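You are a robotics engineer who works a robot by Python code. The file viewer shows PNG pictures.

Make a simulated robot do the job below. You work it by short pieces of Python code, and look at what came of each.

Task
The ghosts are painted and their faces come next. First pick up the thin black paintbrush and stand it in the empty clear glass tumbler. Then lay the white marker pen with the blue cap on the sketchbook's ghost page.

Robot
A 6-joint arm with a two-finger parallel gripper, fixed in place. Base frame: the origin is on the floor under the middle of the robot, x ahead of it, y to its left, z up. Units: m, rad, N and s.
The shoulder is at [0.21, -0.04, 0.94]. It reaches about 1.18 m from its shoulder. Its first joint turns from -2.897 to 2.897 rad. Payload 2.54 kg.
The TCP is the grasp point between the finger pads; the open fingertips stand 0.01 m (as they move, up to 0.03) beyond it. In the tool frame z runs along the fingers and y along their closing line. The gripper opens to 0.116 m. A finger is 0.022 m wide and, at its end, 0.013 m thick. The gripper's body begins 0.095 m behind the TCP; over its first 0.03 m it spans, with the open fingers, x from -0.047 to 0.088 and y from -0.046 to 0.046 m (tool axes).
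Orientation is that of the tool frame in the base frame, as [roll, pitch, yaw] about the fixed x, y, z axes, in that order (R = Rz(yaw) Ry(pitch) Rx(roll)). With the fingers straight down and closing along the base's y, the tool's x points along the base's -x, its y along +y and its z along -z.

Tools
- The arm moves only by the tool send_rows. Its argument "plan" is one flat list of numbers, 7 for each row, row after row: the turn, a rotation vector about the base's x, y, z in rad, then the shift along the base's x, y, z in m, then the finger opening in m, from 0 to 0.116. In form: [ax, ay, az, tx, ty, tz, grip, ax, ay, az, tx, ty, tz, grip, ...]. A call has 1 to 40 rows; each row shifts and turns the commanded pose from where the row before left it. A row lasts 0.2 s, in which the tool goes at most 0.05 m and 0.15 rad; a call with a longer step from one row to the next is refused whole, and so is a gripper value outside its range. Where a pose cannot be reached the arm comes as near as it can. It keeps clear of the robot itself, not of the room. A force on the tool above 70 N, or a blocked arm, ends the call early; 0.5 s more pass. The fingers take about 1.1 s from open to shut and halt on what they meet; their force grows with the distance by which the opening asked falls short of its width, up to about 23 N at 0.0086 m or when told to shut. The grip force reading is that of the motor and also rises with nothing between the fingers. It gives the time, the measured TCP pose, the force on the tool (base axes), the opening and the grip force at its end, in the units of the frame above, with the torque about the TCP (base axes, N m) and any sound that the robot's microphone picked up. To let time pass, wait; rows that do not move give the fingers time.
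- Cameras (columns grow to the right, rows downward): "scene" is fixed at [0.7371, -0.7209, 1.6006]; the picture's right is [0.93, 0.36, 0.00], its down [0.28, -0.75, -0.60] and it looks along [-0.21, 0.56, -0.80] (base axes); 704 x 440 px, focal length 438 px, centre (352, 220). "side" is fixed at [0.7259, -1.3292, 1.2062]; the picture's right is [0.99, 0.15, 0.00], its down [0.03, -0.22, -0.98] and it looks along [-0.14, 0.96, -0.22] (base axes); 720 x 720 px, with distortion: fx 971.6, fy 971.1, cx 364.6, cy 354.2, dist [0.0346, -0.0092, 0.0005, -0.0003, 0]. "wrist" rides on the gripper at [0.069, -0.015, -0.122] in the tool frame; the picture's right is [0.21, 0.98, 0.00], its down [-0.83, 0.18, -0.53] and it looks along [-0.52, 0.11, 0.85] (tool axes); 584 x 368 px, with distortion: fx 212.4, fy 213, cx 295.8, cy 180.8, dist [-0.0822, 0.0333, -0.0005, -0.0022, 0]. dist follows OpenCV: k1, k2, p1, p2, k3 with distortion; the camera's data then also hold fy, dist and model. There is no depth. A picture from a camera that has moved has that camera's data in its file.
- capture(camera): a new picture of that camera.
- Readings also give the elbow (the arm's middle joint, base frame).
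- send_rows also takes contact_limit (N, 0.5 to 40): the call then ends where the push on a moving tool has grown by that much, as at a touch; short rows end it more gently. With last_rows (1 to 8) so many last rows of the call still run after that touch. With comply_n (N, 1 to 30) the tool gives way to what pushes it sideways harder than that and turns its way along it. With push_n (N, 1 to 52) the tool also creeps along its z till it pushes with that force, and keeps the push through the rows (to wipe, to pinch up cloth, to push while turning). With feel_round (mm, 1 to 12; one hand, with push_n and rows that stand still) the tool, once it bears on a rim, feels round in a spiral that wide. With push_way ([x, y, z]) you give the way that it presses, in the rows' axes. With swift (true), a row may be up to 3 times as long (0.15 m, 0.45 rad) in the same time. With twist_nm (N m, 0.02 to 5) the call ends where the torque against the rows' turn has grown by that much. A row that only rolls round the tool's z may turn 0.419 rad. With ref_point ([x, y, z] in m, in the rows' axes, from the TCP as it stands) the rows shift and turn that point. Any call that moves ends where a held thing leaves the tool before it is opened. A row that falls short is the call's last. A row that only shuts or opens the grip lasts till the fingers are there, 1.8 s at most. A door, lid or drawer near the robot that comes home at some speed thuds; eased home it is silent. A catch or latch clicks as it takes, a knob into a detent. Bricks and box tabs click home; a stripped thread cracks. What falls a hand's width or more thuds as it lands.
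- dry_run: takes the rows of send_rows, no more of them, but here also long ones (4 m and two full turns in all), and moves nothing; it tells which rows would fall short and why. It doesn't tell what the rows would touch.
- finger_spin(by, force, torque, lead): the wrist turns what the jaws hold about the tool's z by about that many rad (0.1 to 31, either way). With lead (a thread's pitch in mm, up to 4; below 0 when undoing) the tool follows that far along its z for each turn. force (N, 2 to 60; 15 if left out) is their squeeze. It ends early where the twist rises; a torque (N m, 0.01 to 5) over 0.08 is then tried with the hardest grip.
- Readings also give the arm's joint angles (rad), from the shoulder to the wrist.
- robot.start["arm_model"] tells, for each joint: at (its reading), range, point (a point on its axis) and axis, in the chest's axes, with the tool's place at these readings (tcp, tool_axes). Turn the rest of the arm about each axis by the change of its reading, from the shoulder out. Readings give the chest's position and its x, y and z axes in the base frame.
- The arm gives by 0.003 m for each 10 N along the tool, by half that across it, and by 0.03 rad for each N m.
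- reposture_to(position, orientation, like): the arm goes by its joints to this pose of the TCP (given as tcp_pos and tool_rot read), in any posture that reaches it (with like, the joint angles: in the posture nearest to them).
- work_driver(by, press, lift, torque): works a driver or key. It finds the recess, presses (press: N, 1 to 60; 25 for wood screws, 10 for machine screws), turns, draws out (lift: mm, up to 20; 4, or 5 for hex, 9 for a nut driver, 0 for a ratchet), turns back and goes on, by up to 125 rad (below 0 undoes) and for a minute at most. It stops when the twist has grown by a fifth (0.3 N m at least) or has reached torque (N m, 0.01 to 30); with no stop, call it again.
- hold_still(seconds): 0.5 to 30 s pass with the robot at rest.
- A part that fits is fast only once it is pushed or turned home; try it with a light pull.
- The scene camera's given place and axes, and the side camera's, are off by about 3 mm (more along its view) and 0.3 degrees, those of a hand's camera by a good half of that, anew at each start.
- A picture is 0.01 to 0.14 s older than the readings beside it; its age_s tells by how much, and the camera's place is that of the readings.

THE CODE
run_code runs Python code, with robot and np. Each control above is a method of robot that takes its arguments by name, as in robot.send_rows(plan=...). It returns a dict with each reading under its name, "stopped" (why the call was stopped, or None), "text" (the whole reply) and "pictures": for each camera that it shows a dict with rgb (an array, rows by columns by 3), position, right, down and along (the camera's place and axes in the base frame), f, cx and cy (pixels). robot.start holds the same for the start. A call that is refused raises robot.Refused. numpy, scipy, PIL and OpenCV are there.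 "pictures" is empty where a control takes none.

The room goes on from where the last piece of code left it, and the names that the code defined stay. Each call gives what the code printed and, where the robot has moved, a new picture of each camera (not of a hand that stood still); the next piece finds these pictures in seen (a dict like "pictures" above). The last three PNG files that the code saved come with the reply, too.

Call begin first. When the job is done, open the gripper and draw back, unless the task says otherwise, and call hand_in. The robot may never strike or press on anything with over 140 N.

Request:
begin()

```text
The code runs in /workdir/runs/start0.
t: 0.0
tcp_pos: [0.3555, -0.3494, 1.1373]
tool_rot: [-3.14, 0.001, -3.141]
ft_force: [-0.2, 0.3, 0.2]
ft_torque: [0.02, 0.02, -0.02]
gripper_width: 0.116
gripper_force: 0.2
joint angles: [1.129, -0.354, 0.0, 1.506, 0.002, 1.569, -1.129]
elbow: [0.1452, 0.1014, 1.3596]
chest position: [0.2117, 0.0003, 0.9386]
chest axes: [[1.0, -0.0002, -0.0005], [0.0002, 1.0, 0.0006], [0.0005, -0.0006, 1.0]]
at 0 s; pictures: scene, wrist, side
```

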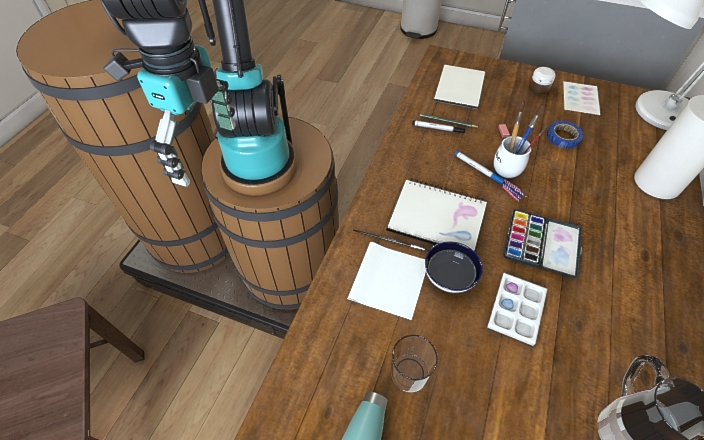

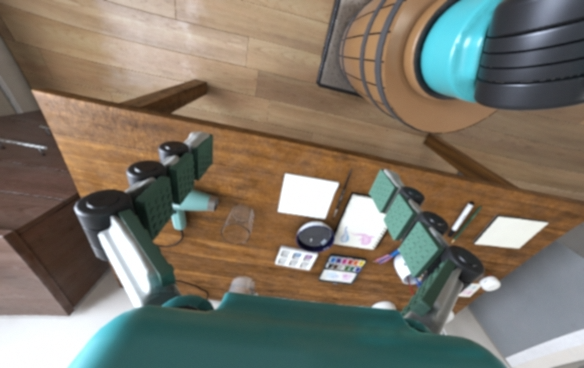

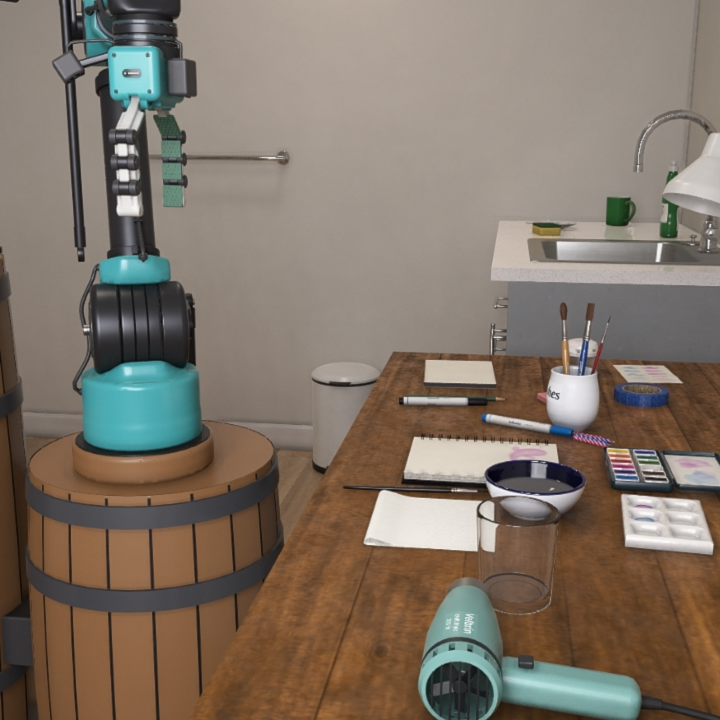

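```python
import numpy as np, cv2
from PIL import Image
s=robot.start
print(s.keys())
for k,v in s.items():
    if k!='pictures': print(k,v)
for c,p in s['pictures'].items():
    print(c,{k:v for k,v in p.items() if k!='rgb'})
def crop(p,box,sc,name):
    im=Image.fromarray(p['rgb'] if isinstance(p,dict) else p).crop(box)
    im=im.resize((int(im.width*sc),int(im.height*sc)),Image.LANCZOS); im.save(name)
P=s['pictures']
crop(P['scene'],(330,90,600,300),4.5,'a.png')
crop(P['side'],(330,290,720,640),3.2,'b.png')
crop(P['scene'],(320,210,520,440),4.5,'c.png')
```

```text
dict_keys(['stopped', 'text', 't', 'tcp_pos', 'tool_rot', 'ft_force', 'ft_torque', 'gripper_width', 'gripper_force', 'joint angles', 'elbow', 'chest position', 'chest axes', 'pictures', 'arm_model'])
stopped None
text t: 0.0
tcp_pos: [0.3555, -0.3494, 1.1373]
tool_rot: [-3.14, 0.001, -3.141]
ft_force: [-0.2, 0.3, 0.2]
ft_torque: [0.02, 0.02, -0.02]
gripper_width: 0.116
gripper_force: 0.2
joint angles: [1.129, -0.354, 0.0, 1.506, 0.002, 1.569, -1.129]
elbow: [0.1452, 0.1014, 1.3596]
chest position: [0.2117, 0.0003, 0.9386]
chest axes: [[1.0, -0.0002, -0.0005], [0.0002, 1.0, 0.0006], [0.0005, -0.0006, 1.0]]
t 0.0
tcp_pos [0.3555, -0.3494, 1.1373]
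tool_rot [-3.14, 0.001, -3.141]
ft_force [-0.2, 0.3, 0.2]
ft_torque [0.02, 0.02, -0.02]
gripper_width 0.116
gripper_force 0.2
joint angles [1.129, -0.354, 0.0, 1.506, 0.002, 1.569, -1.129]
elbow [0.1452, 0.1014, 1.3596]
chest position [0.2117, 0.0003, 0.9386]
chest axes [[1.0, -0.0002, -0.0005], [0.0002, 1.0, 0.0006], [0.0005, -0.0006, 1.0]]
arm_model {'at': [1.12975, -0.35395, 0.0, 1.50552, 0.00105, 1.56957, -1.12993], 'range': [[-2.86234, 2.86234], [-0.90757, 1.46608], [0.0, 0.0], [0.48869, 2.9147], [-2.86234, 2.86234], [-2.00713, 2.00713], [-3.00197, 3.00197]], 'point': [[-0.0004, -0.0396, -0.1592], [-0.0005, -0.0395, 0.0008], [-0.0203, 0.0025, 0.1261], [-0.0665, 0.1003, 0.4183], [0.1016, -0.256, 0.4443], [0.1443, -0.3464, 0.4444], [0.1444, -0.3465, 0.3794]], 'axis': [[0.0005, -0.0006, -1.0], [0.0, 0.0, 0.0], [0.0, 0.0, 0.0], [0.0, 0.0, 0.0], [0.4268, -0.9043, 0.0007], [0.9043, 0.4268, 0.0013], [0.002, -0.0011, -1.0]], 'slides': [False, False, False, False, False, False, False], 'tcp': [0.1448, -0.3467, 0.1994], 'tool_axes': [[-1.0, -0.0001, -0.002], [-0.0002, 1.0, -0.0011], [0.002, -0.0011, -1.0]]}
scene {'position': array([ 0.7371, -0.7209,  1.6006]), 'right': array([0.9347, 0.3555, 0.    ]), 'down': array([ 0.2845, -0.748 , -0.5996]), 'along': array([-0.2132,  0.5605, -0.8003]), 'f': 438.0, 'cx': 352.0, 'cy': 220.0, 'age_s': 0.038}
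wrist {'position': array([ 0.2862, -0.3625,  1.2606]), 'right': array([-0.2127,  0.9771, -0.0012]), 'down': array([0.8264, 0.1806, 0.5333]), 'along': array([ 0.5213,  0.1124, -0.8459]), 'f': 212.4, 'cx': 295.8, 'cy': 180.8, 'fy': 213.0, 'dist': array([-0.0822,  0.0333, -0.0005, -0.0022,  0.    ]), 'model': 'radial', 'age_s': 0.042}
side {'position': array([ 0.7259, -1.3292,  1.2062]), 'right': array([0.9891, 0.147 , 0.    ]), 'down': array([ 0.0323, -0.2173, -0.9756]), 'along': array([-0.1434,  0.965 , -0.2197]), 'f': 971.6, 'cx': 364.6, 'cy': 354.2, 'fy': 971.1, 'dist': array([ 0.0346, -0.0092,  0.0005, -0.0003,  0.    ]), 'model': 'radial', 'age_s': 0.037}
at 0 s; pictures: a.png, b.png, c.png
```

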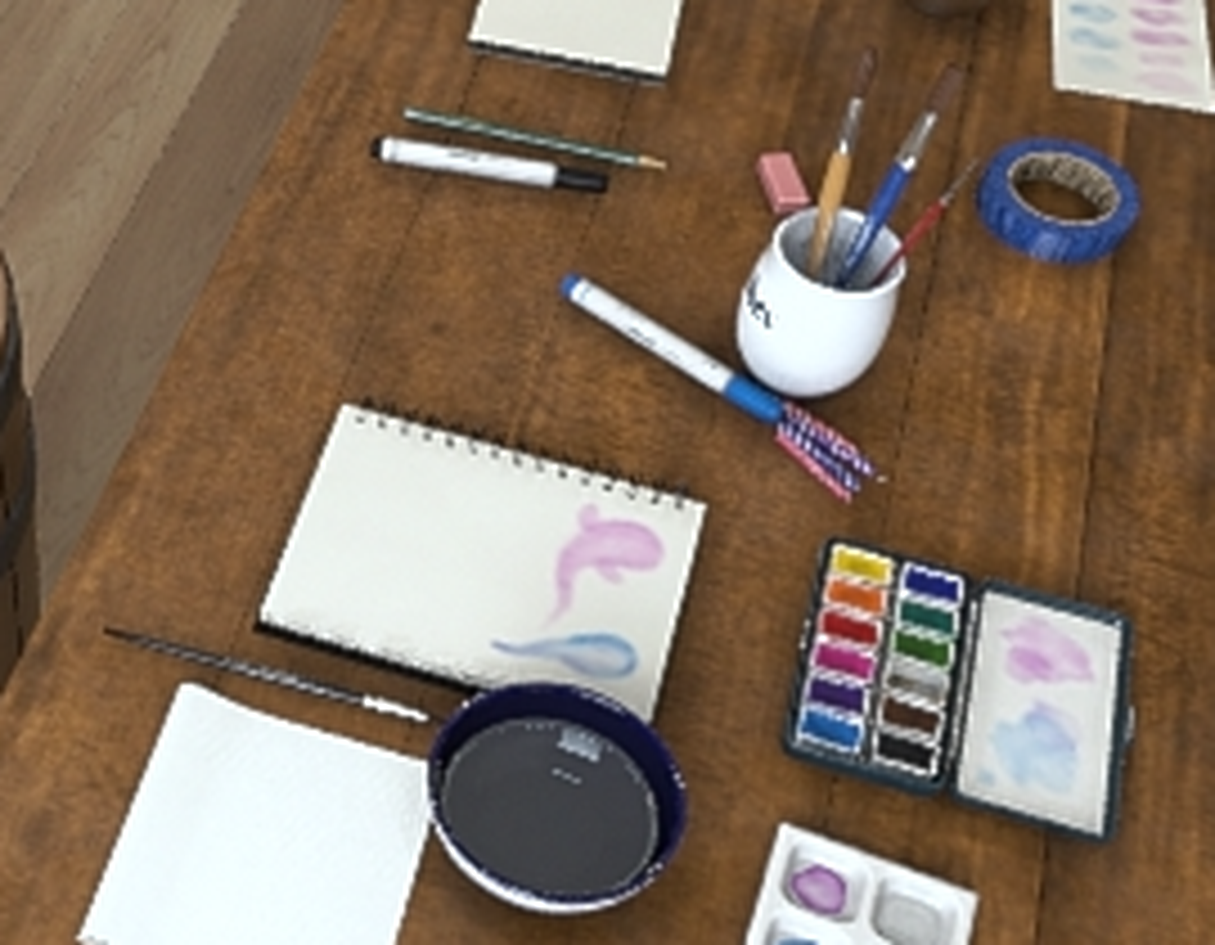

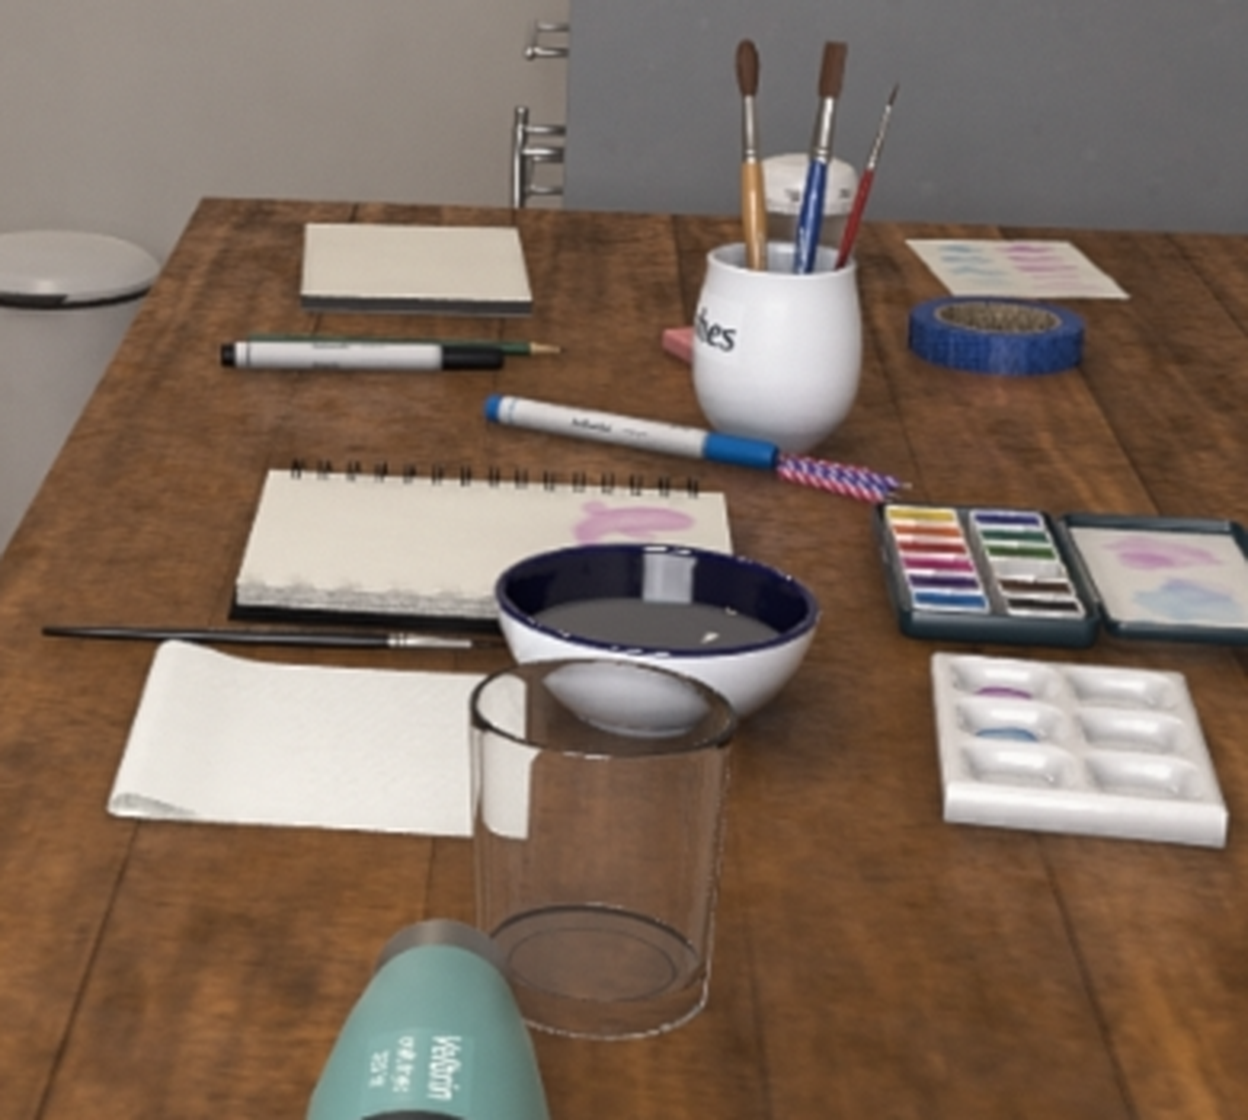

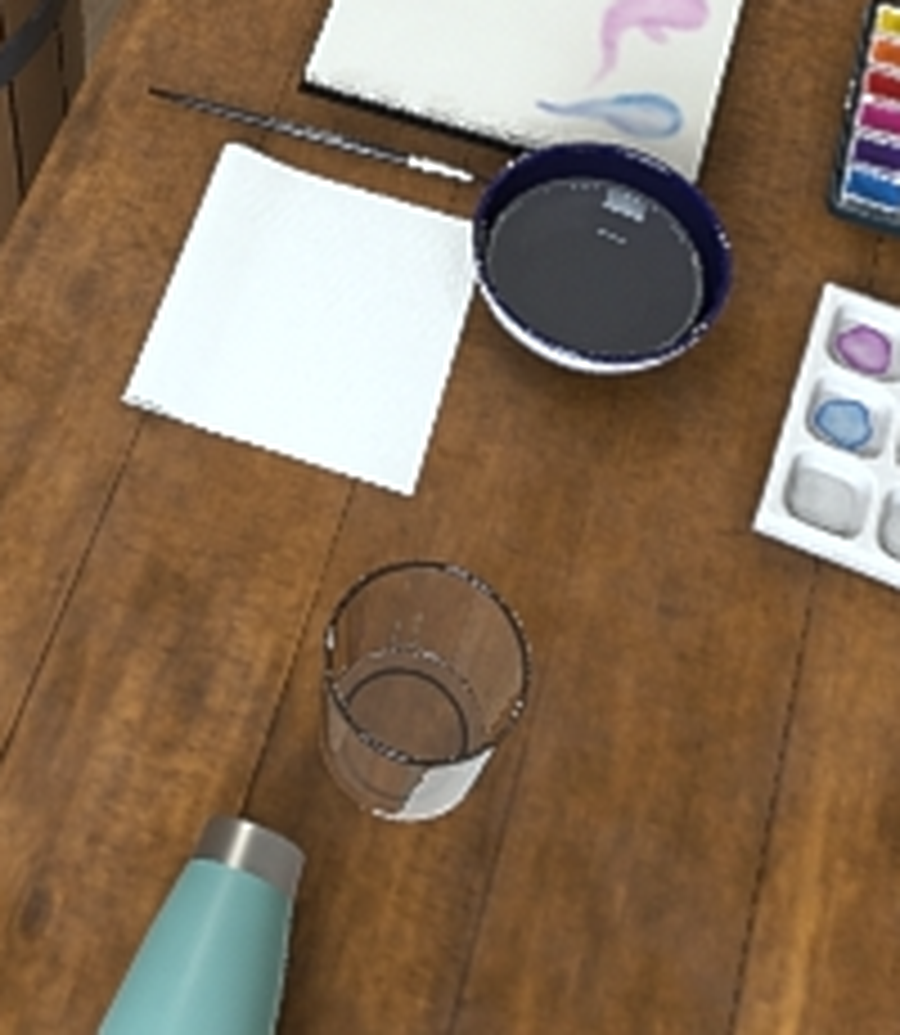

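```python
from scipy.spatial.transform import Rotation as Rot
def Kd(p):
    K=np.array([[p['f'],0,p['cx']],[0,p.get('fy',p['f']),p['cy']],[0,0,1.]])
    d=np.array(p.get('dist',np.zeros(5)),float)
    return K,d
def ray(p,uv):
    K,d=Kd(p)
    n=cv2.undistortPointsIter(np.array([[uv]],float),K,d,None,None,(cv2.TERM_CRITERIA_COUNT|cv2.TERM_CRITERIA_EPS,100,1e-9))[0,0]
    v=n[0]*np.array(p['right'])+n[1]*np.array(p['down'])+np.array(p['along'])
    return np.array(p['position']),v/np.linalg.norm(v)
def proj(p,X):
    K,d=Kd(p)
    R=np.array([p['right'],p['down'],p['along']])
    Xc=(np.atleast_2d(X)-p['position'])@R.T
    uv,_=cv2.projectPoints(Xc,np.zeros(3),np.zeros(3),K,d)
    return uv[:,0]
def tri(*obs):
    A=np.zeros((3,3));b=np.zeros(3)
    rs=[ray(p,uv) for p,uv in obs]
    for o,v in rs:
        M=np.eye(3)-np.outer(v,v);A+=M;b+=M@o
    X=np.linalg.solve(A,b)
    return X,[round(float(np.linalg.norm(np.cross(X-o,v))),4) for o,v in rs]
def onz(p,uv,z):
    o,v=ray(p,uv);return o+v*(z-o[2])/v[2]
np.set_printoptions(precision=4,suppress=True)
A=lambda x,y:(330+x/4.5-.5,90+y/4.5-.5)
B=lambda x,y:(330+x/3.2-.5,290+y/3.2-.5)
C=lambda x,y:(320+x/4.5-.5,210+y/4.5-.5)
S0=P['scene'];D0=P['side']
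pts={'brush end':(A(104,630),B(42,632)),'ferrule start':(A(364,702),B(388,640)),'ferrule end':(A(428,718),B(472,644)),
'marker tail':(A(565,284),B(486,407)),'marker cap start':(A(730,388),B(706,445)),'marker cap end':(A(782,414),B(777,457)),
'sk FL':(A(343,405),B(270,470)),'sk FR':(A(707,505),B(724,493)),'sk NL':(A(260,615),B(238,580)),
'nap NL':(C(122,401),B(108,812)),'nap FL':(C(230,143),B(165,642)),
'nap NR':(C(412,494),B(527,838)),
'pad NL':(A(470,38),B(302,295)),'pad NR':(A(667,75),B(531,301)),
'glass rim c':(C(428,662),B(604,706)),'glass base':(C(402,735),B(598,985)),
'bowl rim':(A(558,792),B(657,598)),
'pot rim':(A(840,250),B(782,258)),'pencil tip':(A(665,166),B(562,349)),'black tail':(A(372,147),B(221,355)),
}
for k,(a,b) in pts.items(): print(k,*tri((S0,a),(D0,b)))
```

```text
brush end [ 0.5244 -0.16    0.7632] [0.0009, 0.0009]
ferrule start [ 0.6638 -0.1574  0.7666] [0.0013, 0.0013]
ferrule end [ 0.6968 -0.1547  0.7658] [0.0012, 0.0012]
marker tail [0.6923 0.1712 0.7687] [0.0013, 0.0013]
marker cap start [0.7985 0.1218 0.7689] [0.0018, 0.0018]
marker cap end [0.8305 0.1146 0.7667] [0.001, 0.001]
sk FL [0.5984 0.0228 0.7779] [0.0008, 0.0008]
sk FR [0.802  0.0243 0.7764] [0.0012, 0.0012]
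sk NL [ 0.6006 -0.1339  0.7802] [0.0007, 0.0007]
nap NL [ 0.5766 -0.332   0.7637] [0.0004, 0.0004]
nap FL [ 0.5767 -0.1806  0.7696] [0.0005, 0.0005]
nap NR [ 0.7186 -0.3278  0.7619] [0.0018, 0.0018]
pad NL [0.5822 0.3738 0.7709] [0.0008, 0.0008]
pad NR [0.7112 0.3838 0.7698] [0.0016, 0.0016]
glass rim c [ 0.7434 -0.4348  0.8534] [0.0007, 0.0007]
glass base [ 0.7435 -0.4338  0.762 ] [0.0003, 0.0003]
bowl rim [ 0.7664 -0.1996  0.8049] [0.0011, 0.0011]
pot rim [0.8313 0.1597 0.8529] [0.0006, 0.0006]
pencil tip [0.7282 0.3011 0.765 ] [0.0006, 0.0006]
black tail [0.5507 0.2487 0.7685] [0.0012, 0.0012]
at 0 s; pictures: none, as the robot has not moved
```

```python
st={'r':robot.start,'g':0.116}
def pose(r=None):
    r=r or st['r']
    return np.array(r['tcp_pos']),Rot.from_euler('xyz',r['tool_rot'])
def show(r):
    print({k:r.get(k) for k in ['t','stopped','tcp_pos','tool_rot','ft_force','ft_torque','gripper_width','gripper_force','joint angles']})
    ex=[l for l in r['text'].split('\n') if not any(l.startswith(k) for k in ['t:','tcp_pos','tool_rot','ft_','gripper_','joint angles','elbow','chest'])]
    if ex: print('  ',ex)
def rows_to(p1,R1=None,g=None,step=0.03,astep=0.1,p0=None,R0=None):
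    if p0 is None: p0,R0=pose()
    if R1 is None: R1=R0
    if g is None: g=st['g']
    d=np.array(p1)-p0; w=(R1*R0.inv()).as_rotvec()
    n=max(1,int(np.ceil(np.linalg.norm(d)/step)),int(np.ceil(np.linalg.norm(w)/astep)))
    return [list(w/n)+list(d/n)+[g] for i in range(n)]
def send(rows,quiet=False,**kw):
    for i in range(0,len(rows),40):
        r=robot.send_rows(plan=[float(x) for row in rows[i:i+40] for x in row],**kw)
        st['r']=r; st['g']=rows[min(i+39,len(rows)-1)][6]
        if r['stopped']: break
    if not quiet or r['stopped']: show(r)
    return r
def go(p1,R1=None,g=None,step=0.03,astep=0.1,quiet=False,**kw):
    return send(rows_to(p1,R1,g,step,astep),quiet=quiet,**kw)
def grip(g,n=1,quiet=False):
    return send([[0,0,0,0,0,0,g]]*n,quiet=quiet)
def dry(rows):
    r=robot.dry_run(plan=[float(x) for row in rows for x in row]); print(r['text']); return r
def cap(c):
    return robot.capture(camera=c)['pictures'][c]
Rdown=Rot.from_matrix(np.diag([-1.,1,-1]))
def Rt(yaw=0,pitch=0): # pitch about y (deg), then yaw about z
    return Rot.from_euler('z',yaw,degrees=True)*Rot.from_euler('y',pitch,degrees=True)*Rdown
r=go([0.60,-0.25,1.0],Rt())
ims=[];shots={}
for g in [0.116,0.06,0.03,0.02,0.0]:
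    r=grip(g,2)
    p=cap('side'); shots[g]=(p,cap('wrist'),cap('scene'),r)
    uv=proj(p,r['tcp_pos'])[0]; print(g,uv)
    u,v=int(uv[0]),int(uv[1])
    im=p['rgb'][v-110:v+50,u-35:u+35].copy()
    im=cv2.resize(im,None,fx=4,fy=4,interpolation=cv2.INTER_CUBIC)
    for dz in [0,0.01,0.02,0.03]:
        q=proj(p,np.array(r['tcp_pos'])-[0,0,dz])[0]
        cv2.drawMarker(im,(int((q[0]-u+35+.5)*4),int((q[1]-v+110+.5)*4)),(255,0,0),cv2.MARKER_CROSS,12,1)
    ims.append(im)
Image.fromarray(np.hstack(ims)).save('a.png')
crop(shots[0.116][1],(0,0,584,368),2.2,'b.png')
```

```text
{'t': 3.2, 'stopped': None, 'tcp_pos': [0.5974, -0.2489, 1.0025], 'tool_rot': [-3.14, -0.001, -3.141], 'ft_force': [0.9, -1.1, 0.9], 'ft_torque': [-0.01, 0.02, 0.03], 'gripper_width': 0.116, 'gripper_force': 0.0, 'joint angles': [0.494, -0.073, 0.0, 1.92, 0.0, 1.569, -0.494]}
   ["joints allow a turn about the tool's z of: [3.491, -2.443]"]
{'t': 3.7, 'stopped': None, 'tcp_pos': [0.5975, -0.249, 1.0025], 'tool_rot': [-3.14, -0.001, -3.141], 'ft_force': [0.3, 0.2, 0.5], 'ft_torque': [0.01, -0.03, 0.02], 'gripper_width': 0.116, 'gripper_force': 0.0, 'joint angles': [0.494, -0.072, 0.0, 1.92, 0.0, 1.569, -0.494]}
   ['mean force: [0.11, -0.26, 0.13]', "joints allow a turn about the tool's z of: [3.491, -2.443]"]
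0.116 [392.5371 318.9377]
{'t': 5.1, 'stopped': None, 'tcp_pos': [0.5976, -0.2491, 1.0025], 'tool_rot': [3.138, -0.002, 3.141], 'ft_force': [0.2, 1.1, -1.3], 'ft_torque': [0.02, -0.02, 0.03], 'gripper_width': 0.0601, 'gripper_force': 0.0, 'joint angles': [0.494, -0.072, 0.0, 1.92, 0.002, 1.573, -0.494]}
   ['mean force: [-0.18, 0.21, -0.04]', "joints allow a turn about the tool's z of: [3.491, -2.443]"]
0.06 [392.6139 318.9561]
{'t': 6.1, 'stopped': None, 'tcp_pos': [0.5968, -0.2503, 1.0035], 'tool_rot': [3.137, -0.002, 3.141], 'ft_force': [0.4, 0.4, 0.7], 'ft_torque': [-0.01, 0.0, 0.02], 'gripper_width': 0.03, 'gripper_force': 0.0, 'joint angles': [0.496, -0.072, 0.0, 1.92, 0.002, 1.573, -0.496]}
   ['mean force: [-0.26, 0.01, -0.23]', "joints allow a turn about the tool's z of: [3.491, -2.443]"]
0.03 [391.7945 318.2644]
{'t': 7.1, 'stopped': None, 'tcp_pos': [0.5971, -0.25, 1.0033], 'tool_rot': [3.137, -0.002, 3.141], 'ft_force': [0.0, 0.3, -0.1], 'ft_torque': [0.0, -0.02, 0.01], 'gripper_width': 0.0204, 'gripper_force': 0.0, 'joint angles': [0.494, -0.07, 0.0, 1.92, 0.002, 1.574, -0.494]}
   ['mean force: [-0.02, 0.1, -0.02]', "joints allow a turn about the tool's z of: [3.491, -2.443]"]
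0.02 [392.0871 318.3966]
{'t': 8.1, 'stopped': None, 'tcp_pos': [0.5977, -0.2482, 1.0024], 'tool_rot': [3.137, -0.004, 3.141], 'ft_force': [1.1, 0.8, 0.3], 'ft_torque': [0.04, -0.02, -0.01], 'gripper_width': 0.0001, 'gripper_force': 18.7, 'joint angles': [0.494, -0.068, 0.0, 1.922, 0.002, 1.574, -0.494]}
   ['mean force: [-0.3, 0.1, 0.16]', "joints allow a turn about the tool's z of: [3.491, -2.443]"]
0.0 [392.7948 318.9008]
at 8 s; pictures: scene, wrist, side, a.png, b.png
```

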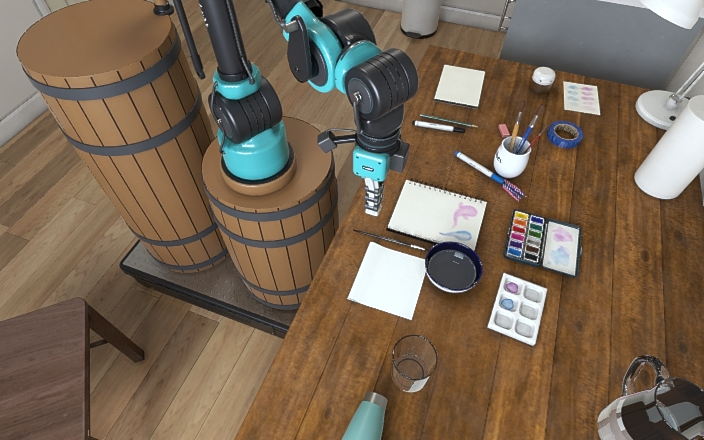

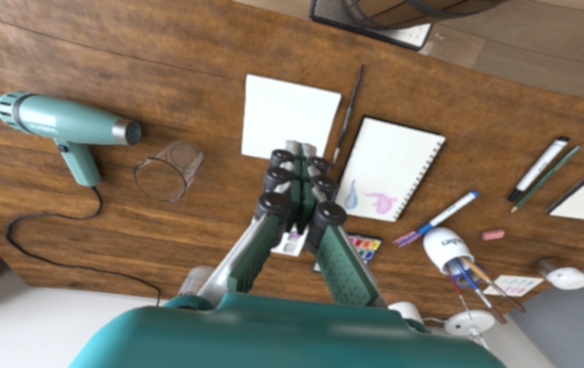

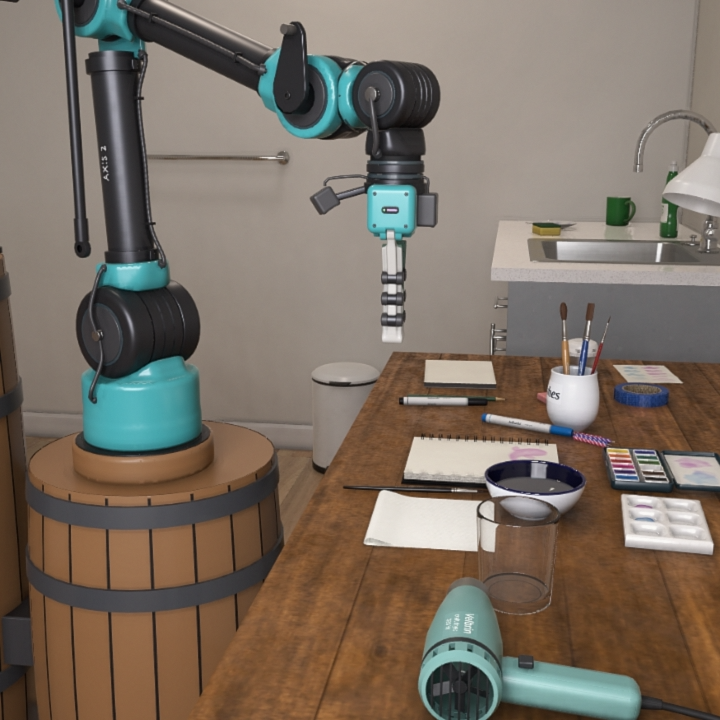

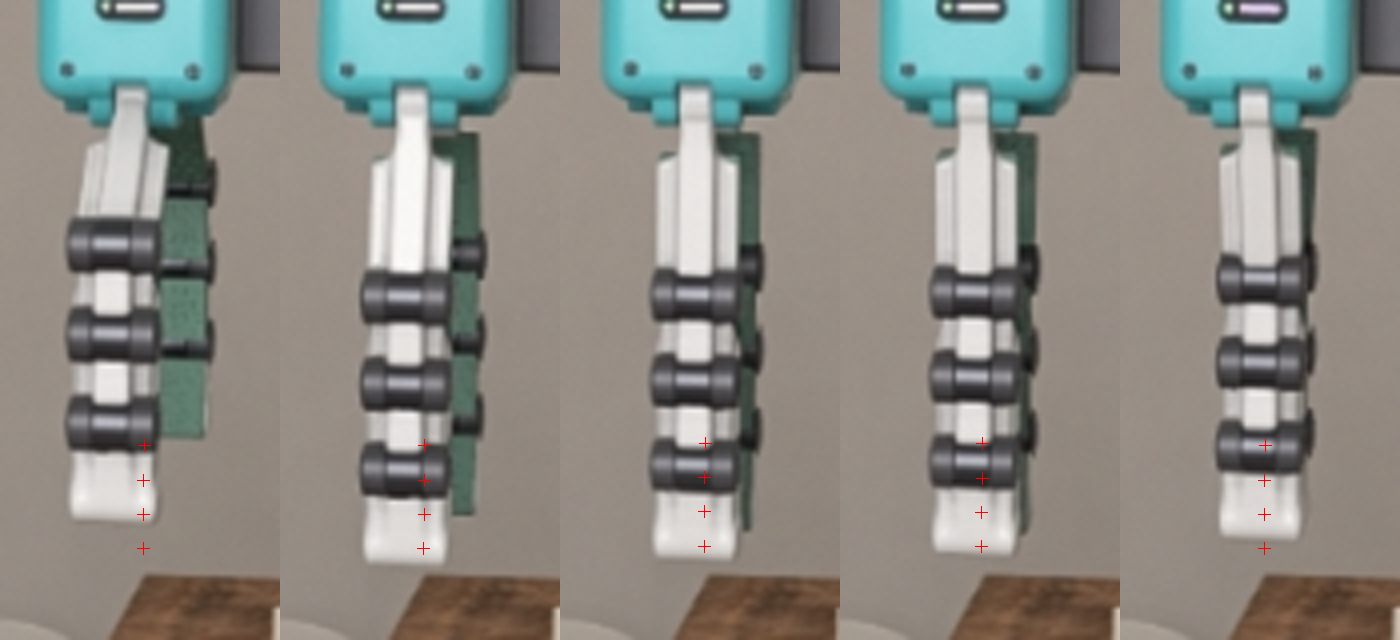

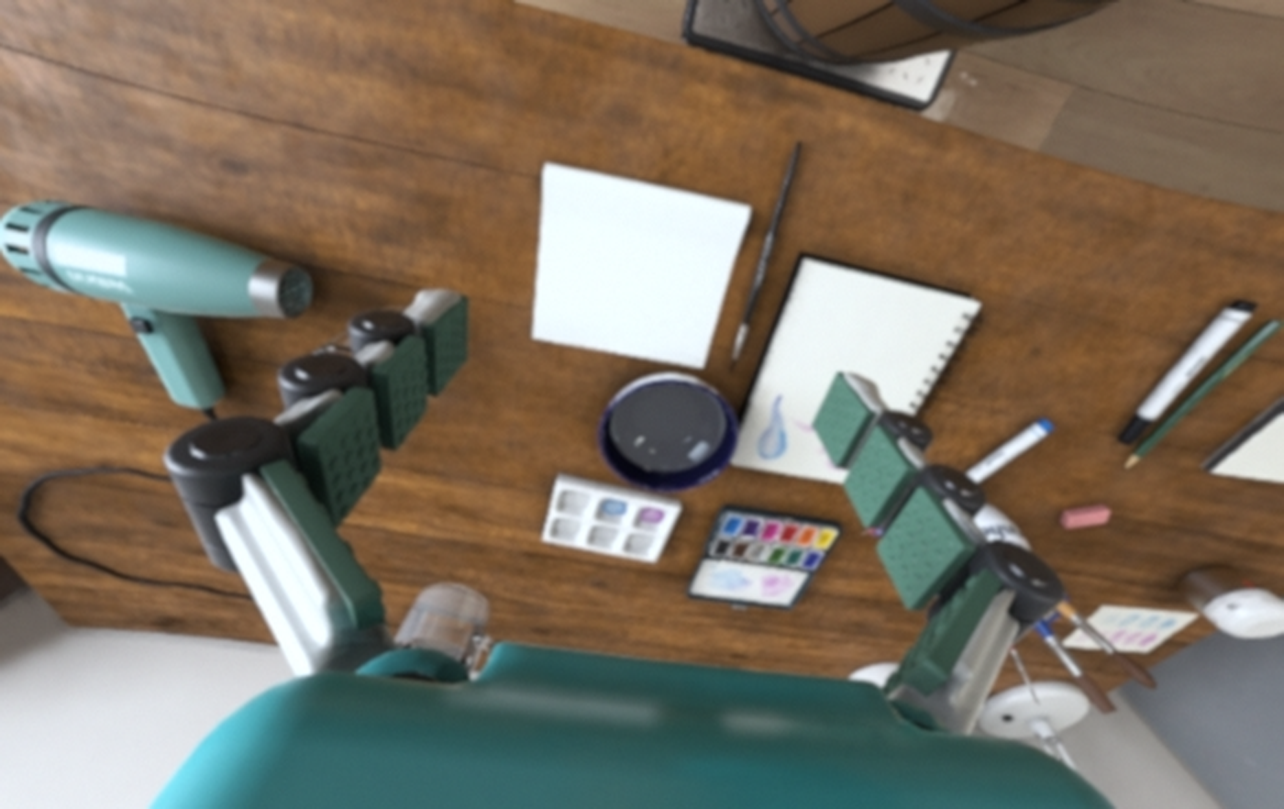

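```python
grip(0.116,1,quiet=True)
r=go([0.79,-0.42,0.95],Rt())
W1=cap('wrist'); crop(W1,(146,0,446,230),4,'a.png')
r=go([0.66,-0.158,0.95],Rt(),quiet=True)
r=go([0.64,-0.158,0.86],Rt())
W2=cap('wrist'); crop(W2,(146,0,446,260),4,'b.png')
```

```text
{'t': 12.1, 'stopped': None, 'tcp_pos': [0.7913, -0.4211, 0.9475], 'tool_rot': [3.14, 0.004, 3.141], 'ft_force': [0.5, -0.9, 0.7], 'ft_torque': [-0.01, 0.01, 0.02], 'gripper_width': 0.1159, 'gripper_force': 0.2, 'joint angles': [0.581, 0.518, 0.0, 1.913, 0.002, 1.567, -0.581]}
   ["joints allow a turn about the tool's z of: [3.491, -2.443]"]
{'t': 15.8, 'stopped': None, 'tcp_pos': [0.6382, -0.1582, 0.8591], 'tool_rot': [3.138, -0.008, -3.141], 'ft_force': [-0.3, -0.2, 0.9], 'ft_torque': [0.01, 0.01, 0.01], 'gripper_width': 0.1158, 'gripper_force': 0.1, 'joint angles': [0.269, 0.143, 0.0, 2.344, 0.002, 1.578, -0.269]}
   ["joints allow a turn about the tool's z of: [3.142, -2.618]"]
at 16 s; pictures: scene, wrist, side, a.png, b.png
```

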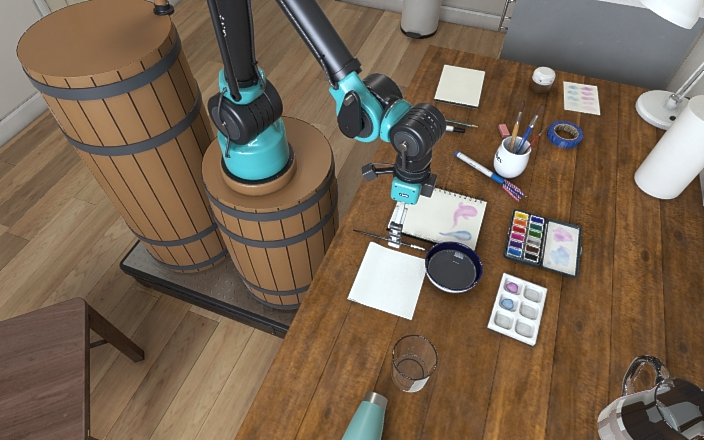

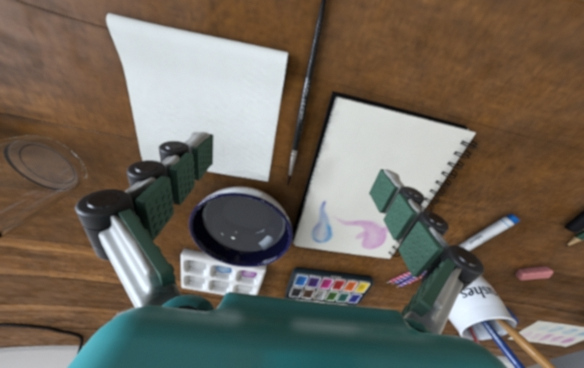

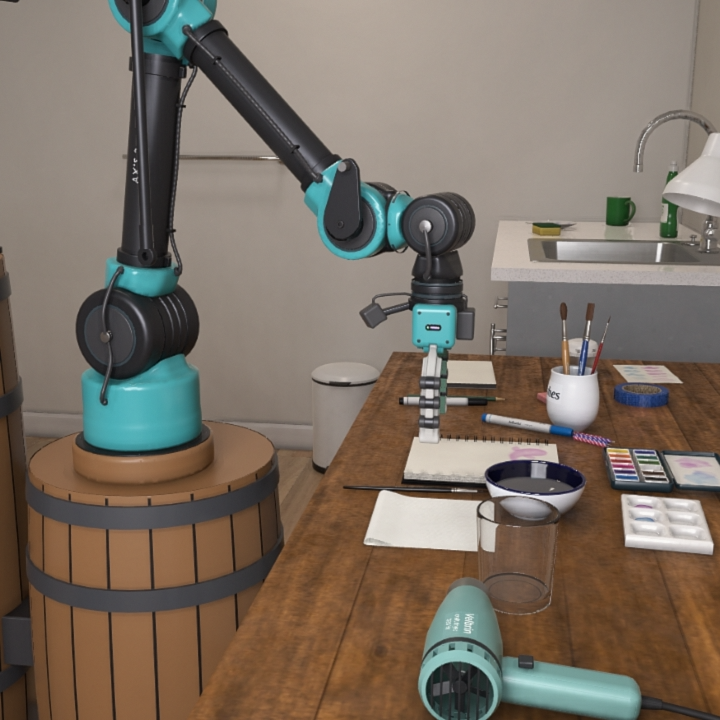

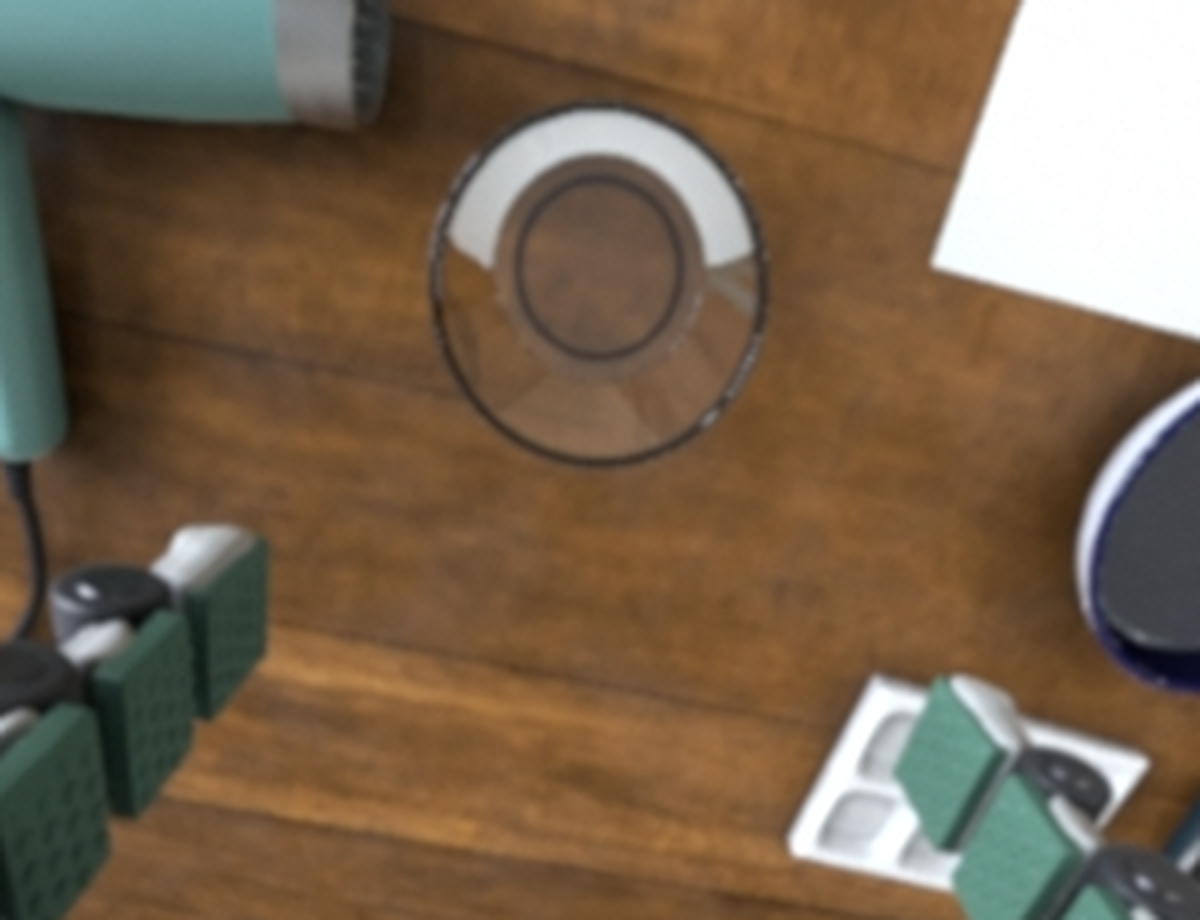

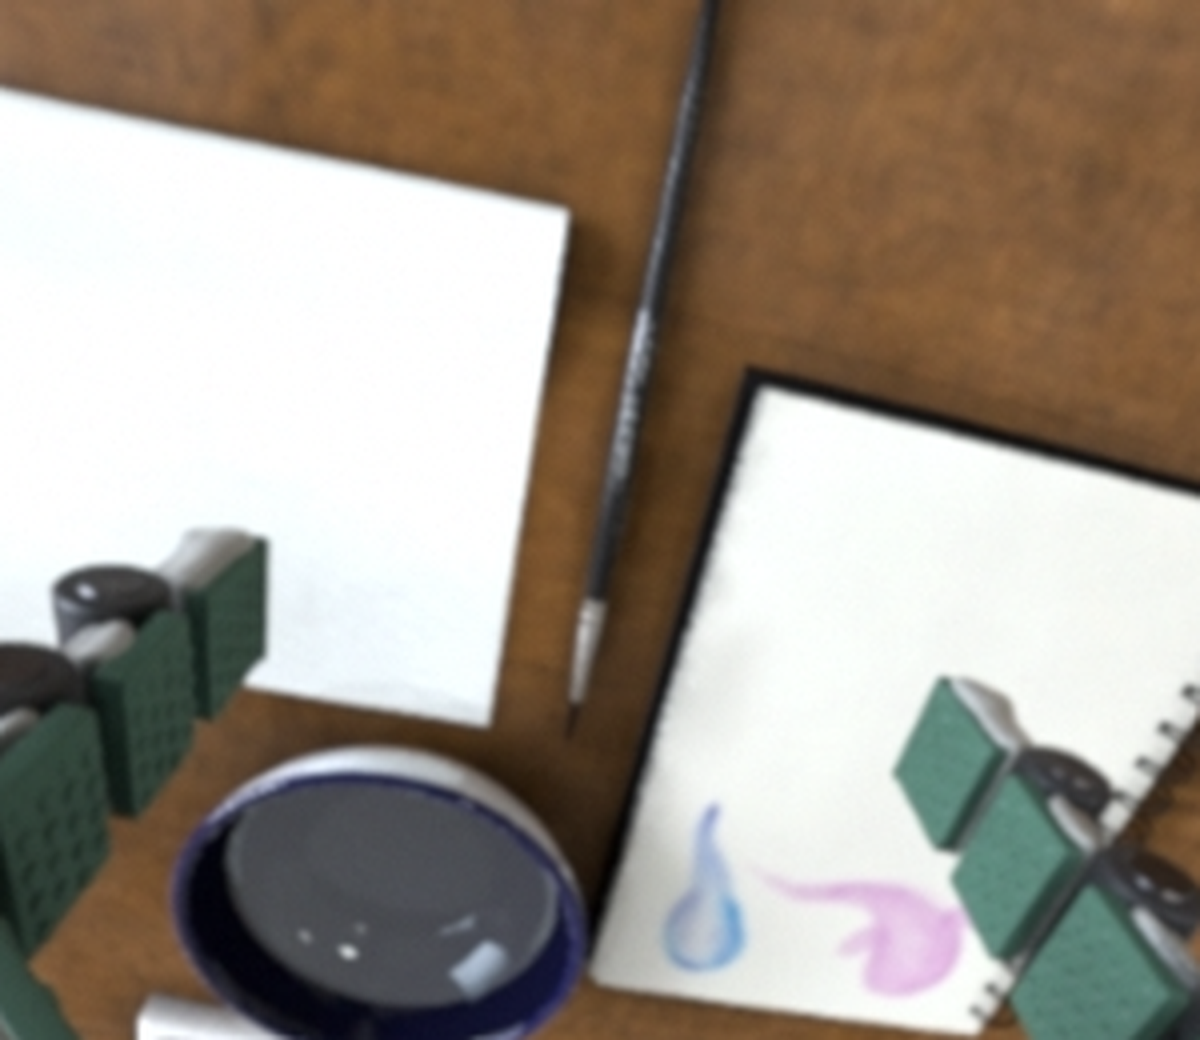

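```python
def ortho(p,x0,x1,y0,y1,z,res=0.0002,grid=0.01,name=None):
    xs=np.arange(x0,x1,res); ys=np.arange(y1,y0,-res)
    X,Y=np.meshgrid(xs,ys)
    Pw=np.stack([X.ravel(),Y.ravel(),np.full(X.size,z)],1)
    K,d=Kd(p); R=np.array([p['right'],p['down'],p['along']])
    Xc=(Pw-p['position'])@R.T; x=Xc[:,0]/Xc[:,2]; y=Xc[:,1]/Xc[:,2]; r2=x*x+y*y
    k=1+d[0]*r2+d[1]*r2**2+d[4]*r2**3
    u=K[0,0]*(x*k+2*d[2]*x*y+d[3]*(r2+2*x*x))+K[0,2]; v=K[1,1]*(y*k+d[2]*(r2+2*y*y)+2*d[3]*x*y)+K[1,2]
    im=cv2.remap(p['rgb'],u.reshape(X.shape).astype('f4'),v.reshape(X.shape).astype('f4'),cv2.INTER_CUBIC)
    o=im.copy()
    for gx in np.arange(np.ceil(x0/grid),x1/grid)*grid:
        c=int(round((gx-x0)/res)); cv2.line(o,(c,0),(c,o.shape[0]),(0,255,255),1)
        if round(gx/grid)%2==0: cv2.putText(im,'%.2f'%gx,(c+2,12),0,0.42,(255,0,0),1);cv2.putText(o,'%.2f'%gx,(c+2,12),0,0.42,(255,0,0),1)
    for gy in np.arange(np.ceil(y0/grid),y1/grid)*grid:
        c=int(round((y1-gy)/res)); cv2.line(o,(0,c),(o.shape[1],c),(0,255,255),1)
        cv2.putText(im,'%.2f'%gy,(2,c-2),0,0.42,(255,0,0),1);cv2.putText(o,'%.2f'%gy,(2,c-2),0,0.42,(255,0,0),1)
    im=cv2.addWeighted(im,0.75,o,0.25,0)
    if name: Image.fromarray(im).save(name)
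    return im
ortho(W2,0.51,0.75,-0.22,-0.10,0.764,name='a.png')
ortho(W1,0.68,0.81,-0.50,-0.37,0.853,name='b.png')
ortho(W1,0.68,0.81,-0.50,-0.37,0.771,name='c.png')
Wc=lambda x,y:(146+x/4-.5,y/4-.5)
print(tri((W2,Wc(594,600)),(S0,A(364,702)),(D0,B(388,640))))
print(tri((W2,Wc(492,727)),(W1,Wc(932,266)))) 
print(tri((W1,Wc(932,266)),(S0,C(412,494))))
print(tri((W2,Wc(570,210)),(S0,C(230,143)),(D0,B(165,642))))
print(tri((W2,Wc(760,386)),(S0,A(260,615)),(D0,B(238,580))))
```

```text
(array([ 0.6633, -0.1544,  0.7645]), [0.0009, 0.002, 0.0014])
(array([ 0.7417, -0.2278,  0.6519]), [0.0618, 0.0618])
(array([ 0.7155, -0.3166,  0.7381]), [0.0007, 0.0007])
(array([ 0.5746, -0.1788,  0.7682]), [0.0035, 0.0023, 0.0016])
(array([ 0.5988, -0.1295,  0.7771]), [0.0025, 0.0025, 0.0016])
at 16 s; pictures: a.png, b.png, c.png
```

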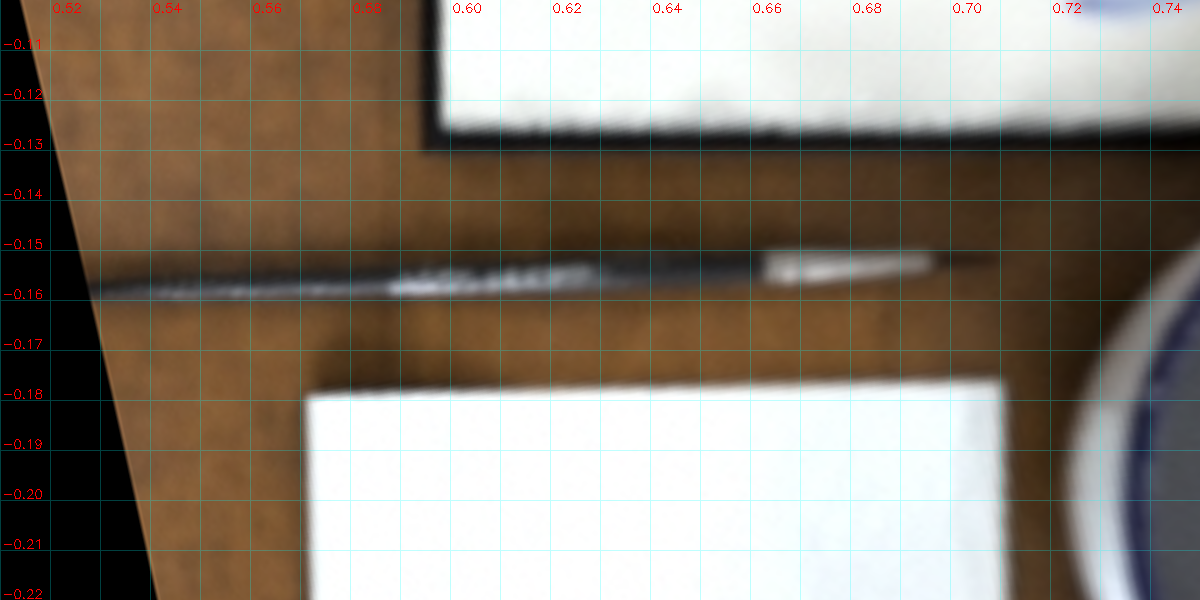

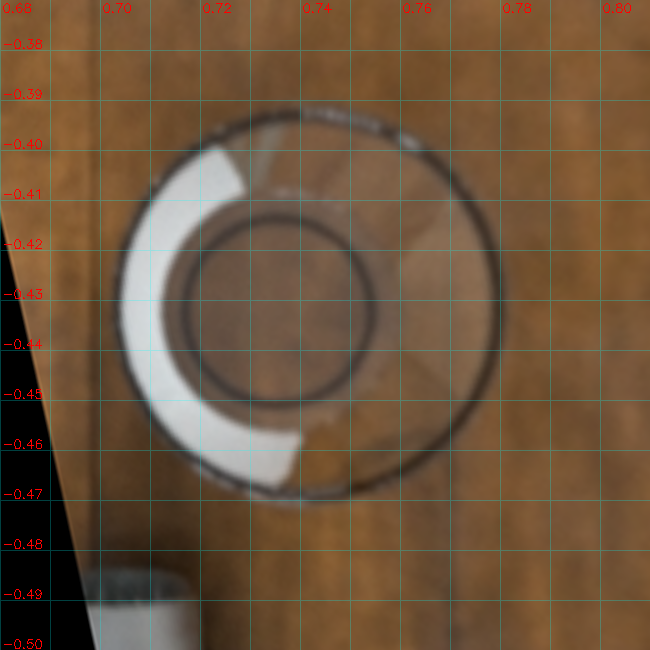

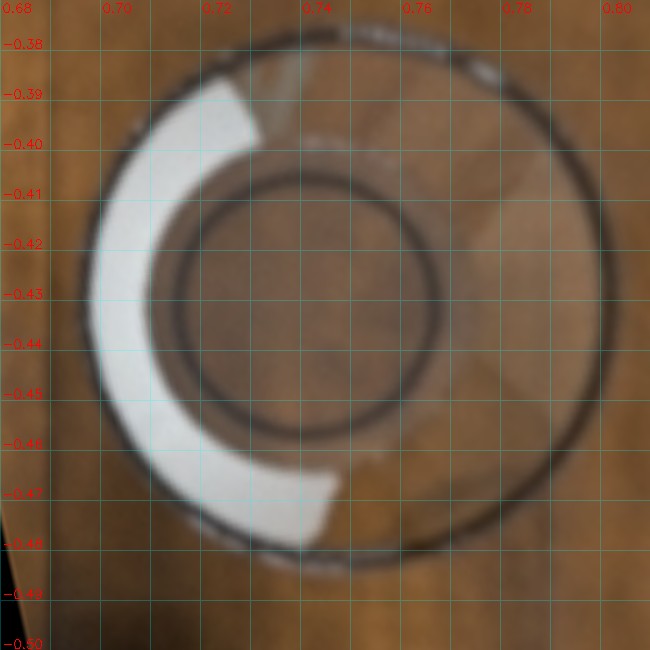

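```python
def settle(p1,R1,n=3,tol=0.0007,**kw):
    for i in range(n):
        p,R=pose()
        if np.linalg.norm(p-p1)<tol and (R1*R.inv()).magnitude()<0.008: break
        send(rows_to(p1,R1,step=0.01)+[[0,0,0,0,0,0,st['g']]],quiet=True,**kw)
    show(st['r'])
grip(0.017,1,quiet=True)
Rg=Rt(2.2,0)
go([0.648,-0.1545,0.815],Rg,step=0.012,quiet=True)
settle(np.array([0.648,-0.1545,0.815]),Rg)
W3=cap('wrist'); crop(W3,(220,40,380,220),6,'a.png')
D=cap('side'); crop(D,(380,400,500,520),8,'b.png')
rows=rows_to([0.648,-0.1545,1.0],Rg,step=1,astep=3)+rows_to([0.77,-0.4315,1.0],Rt(0,-62),p0=np.array([0.648,-0.1545,1.0]),R0=Rg,step=1,astep=3)+[[0,0,0,0,0,-0.11,0.017]]
dry(rows)
ortho(W3,0.56,0.72,-0.20,-0.11,0.764,res=0.00015,name='c.png');
```

```text
{'t': 20.1, 'stopped': None, 'tcp_pos': [0.6482, -0.1535, 0.8152], 'tool_rot': [3.137, -0.001, -3.103], 'ft_force': [-0.4, 0.0, 0.0], 'ft_torque': [0.0, -0.01, -0.02], 'gripper_width': 0.0175, 'gripper_force': 0.1, 'joint angles': [0.253, 0.246, 0.0, 2.477, 0.003, 1.573, -0.293]}
   ["joints allow a turn about the tool's z of: [3.142, -2.618]"]
every row is in reach
at 20 s; pictures: scene, wrist, side, a.png, b.png, c.png
```

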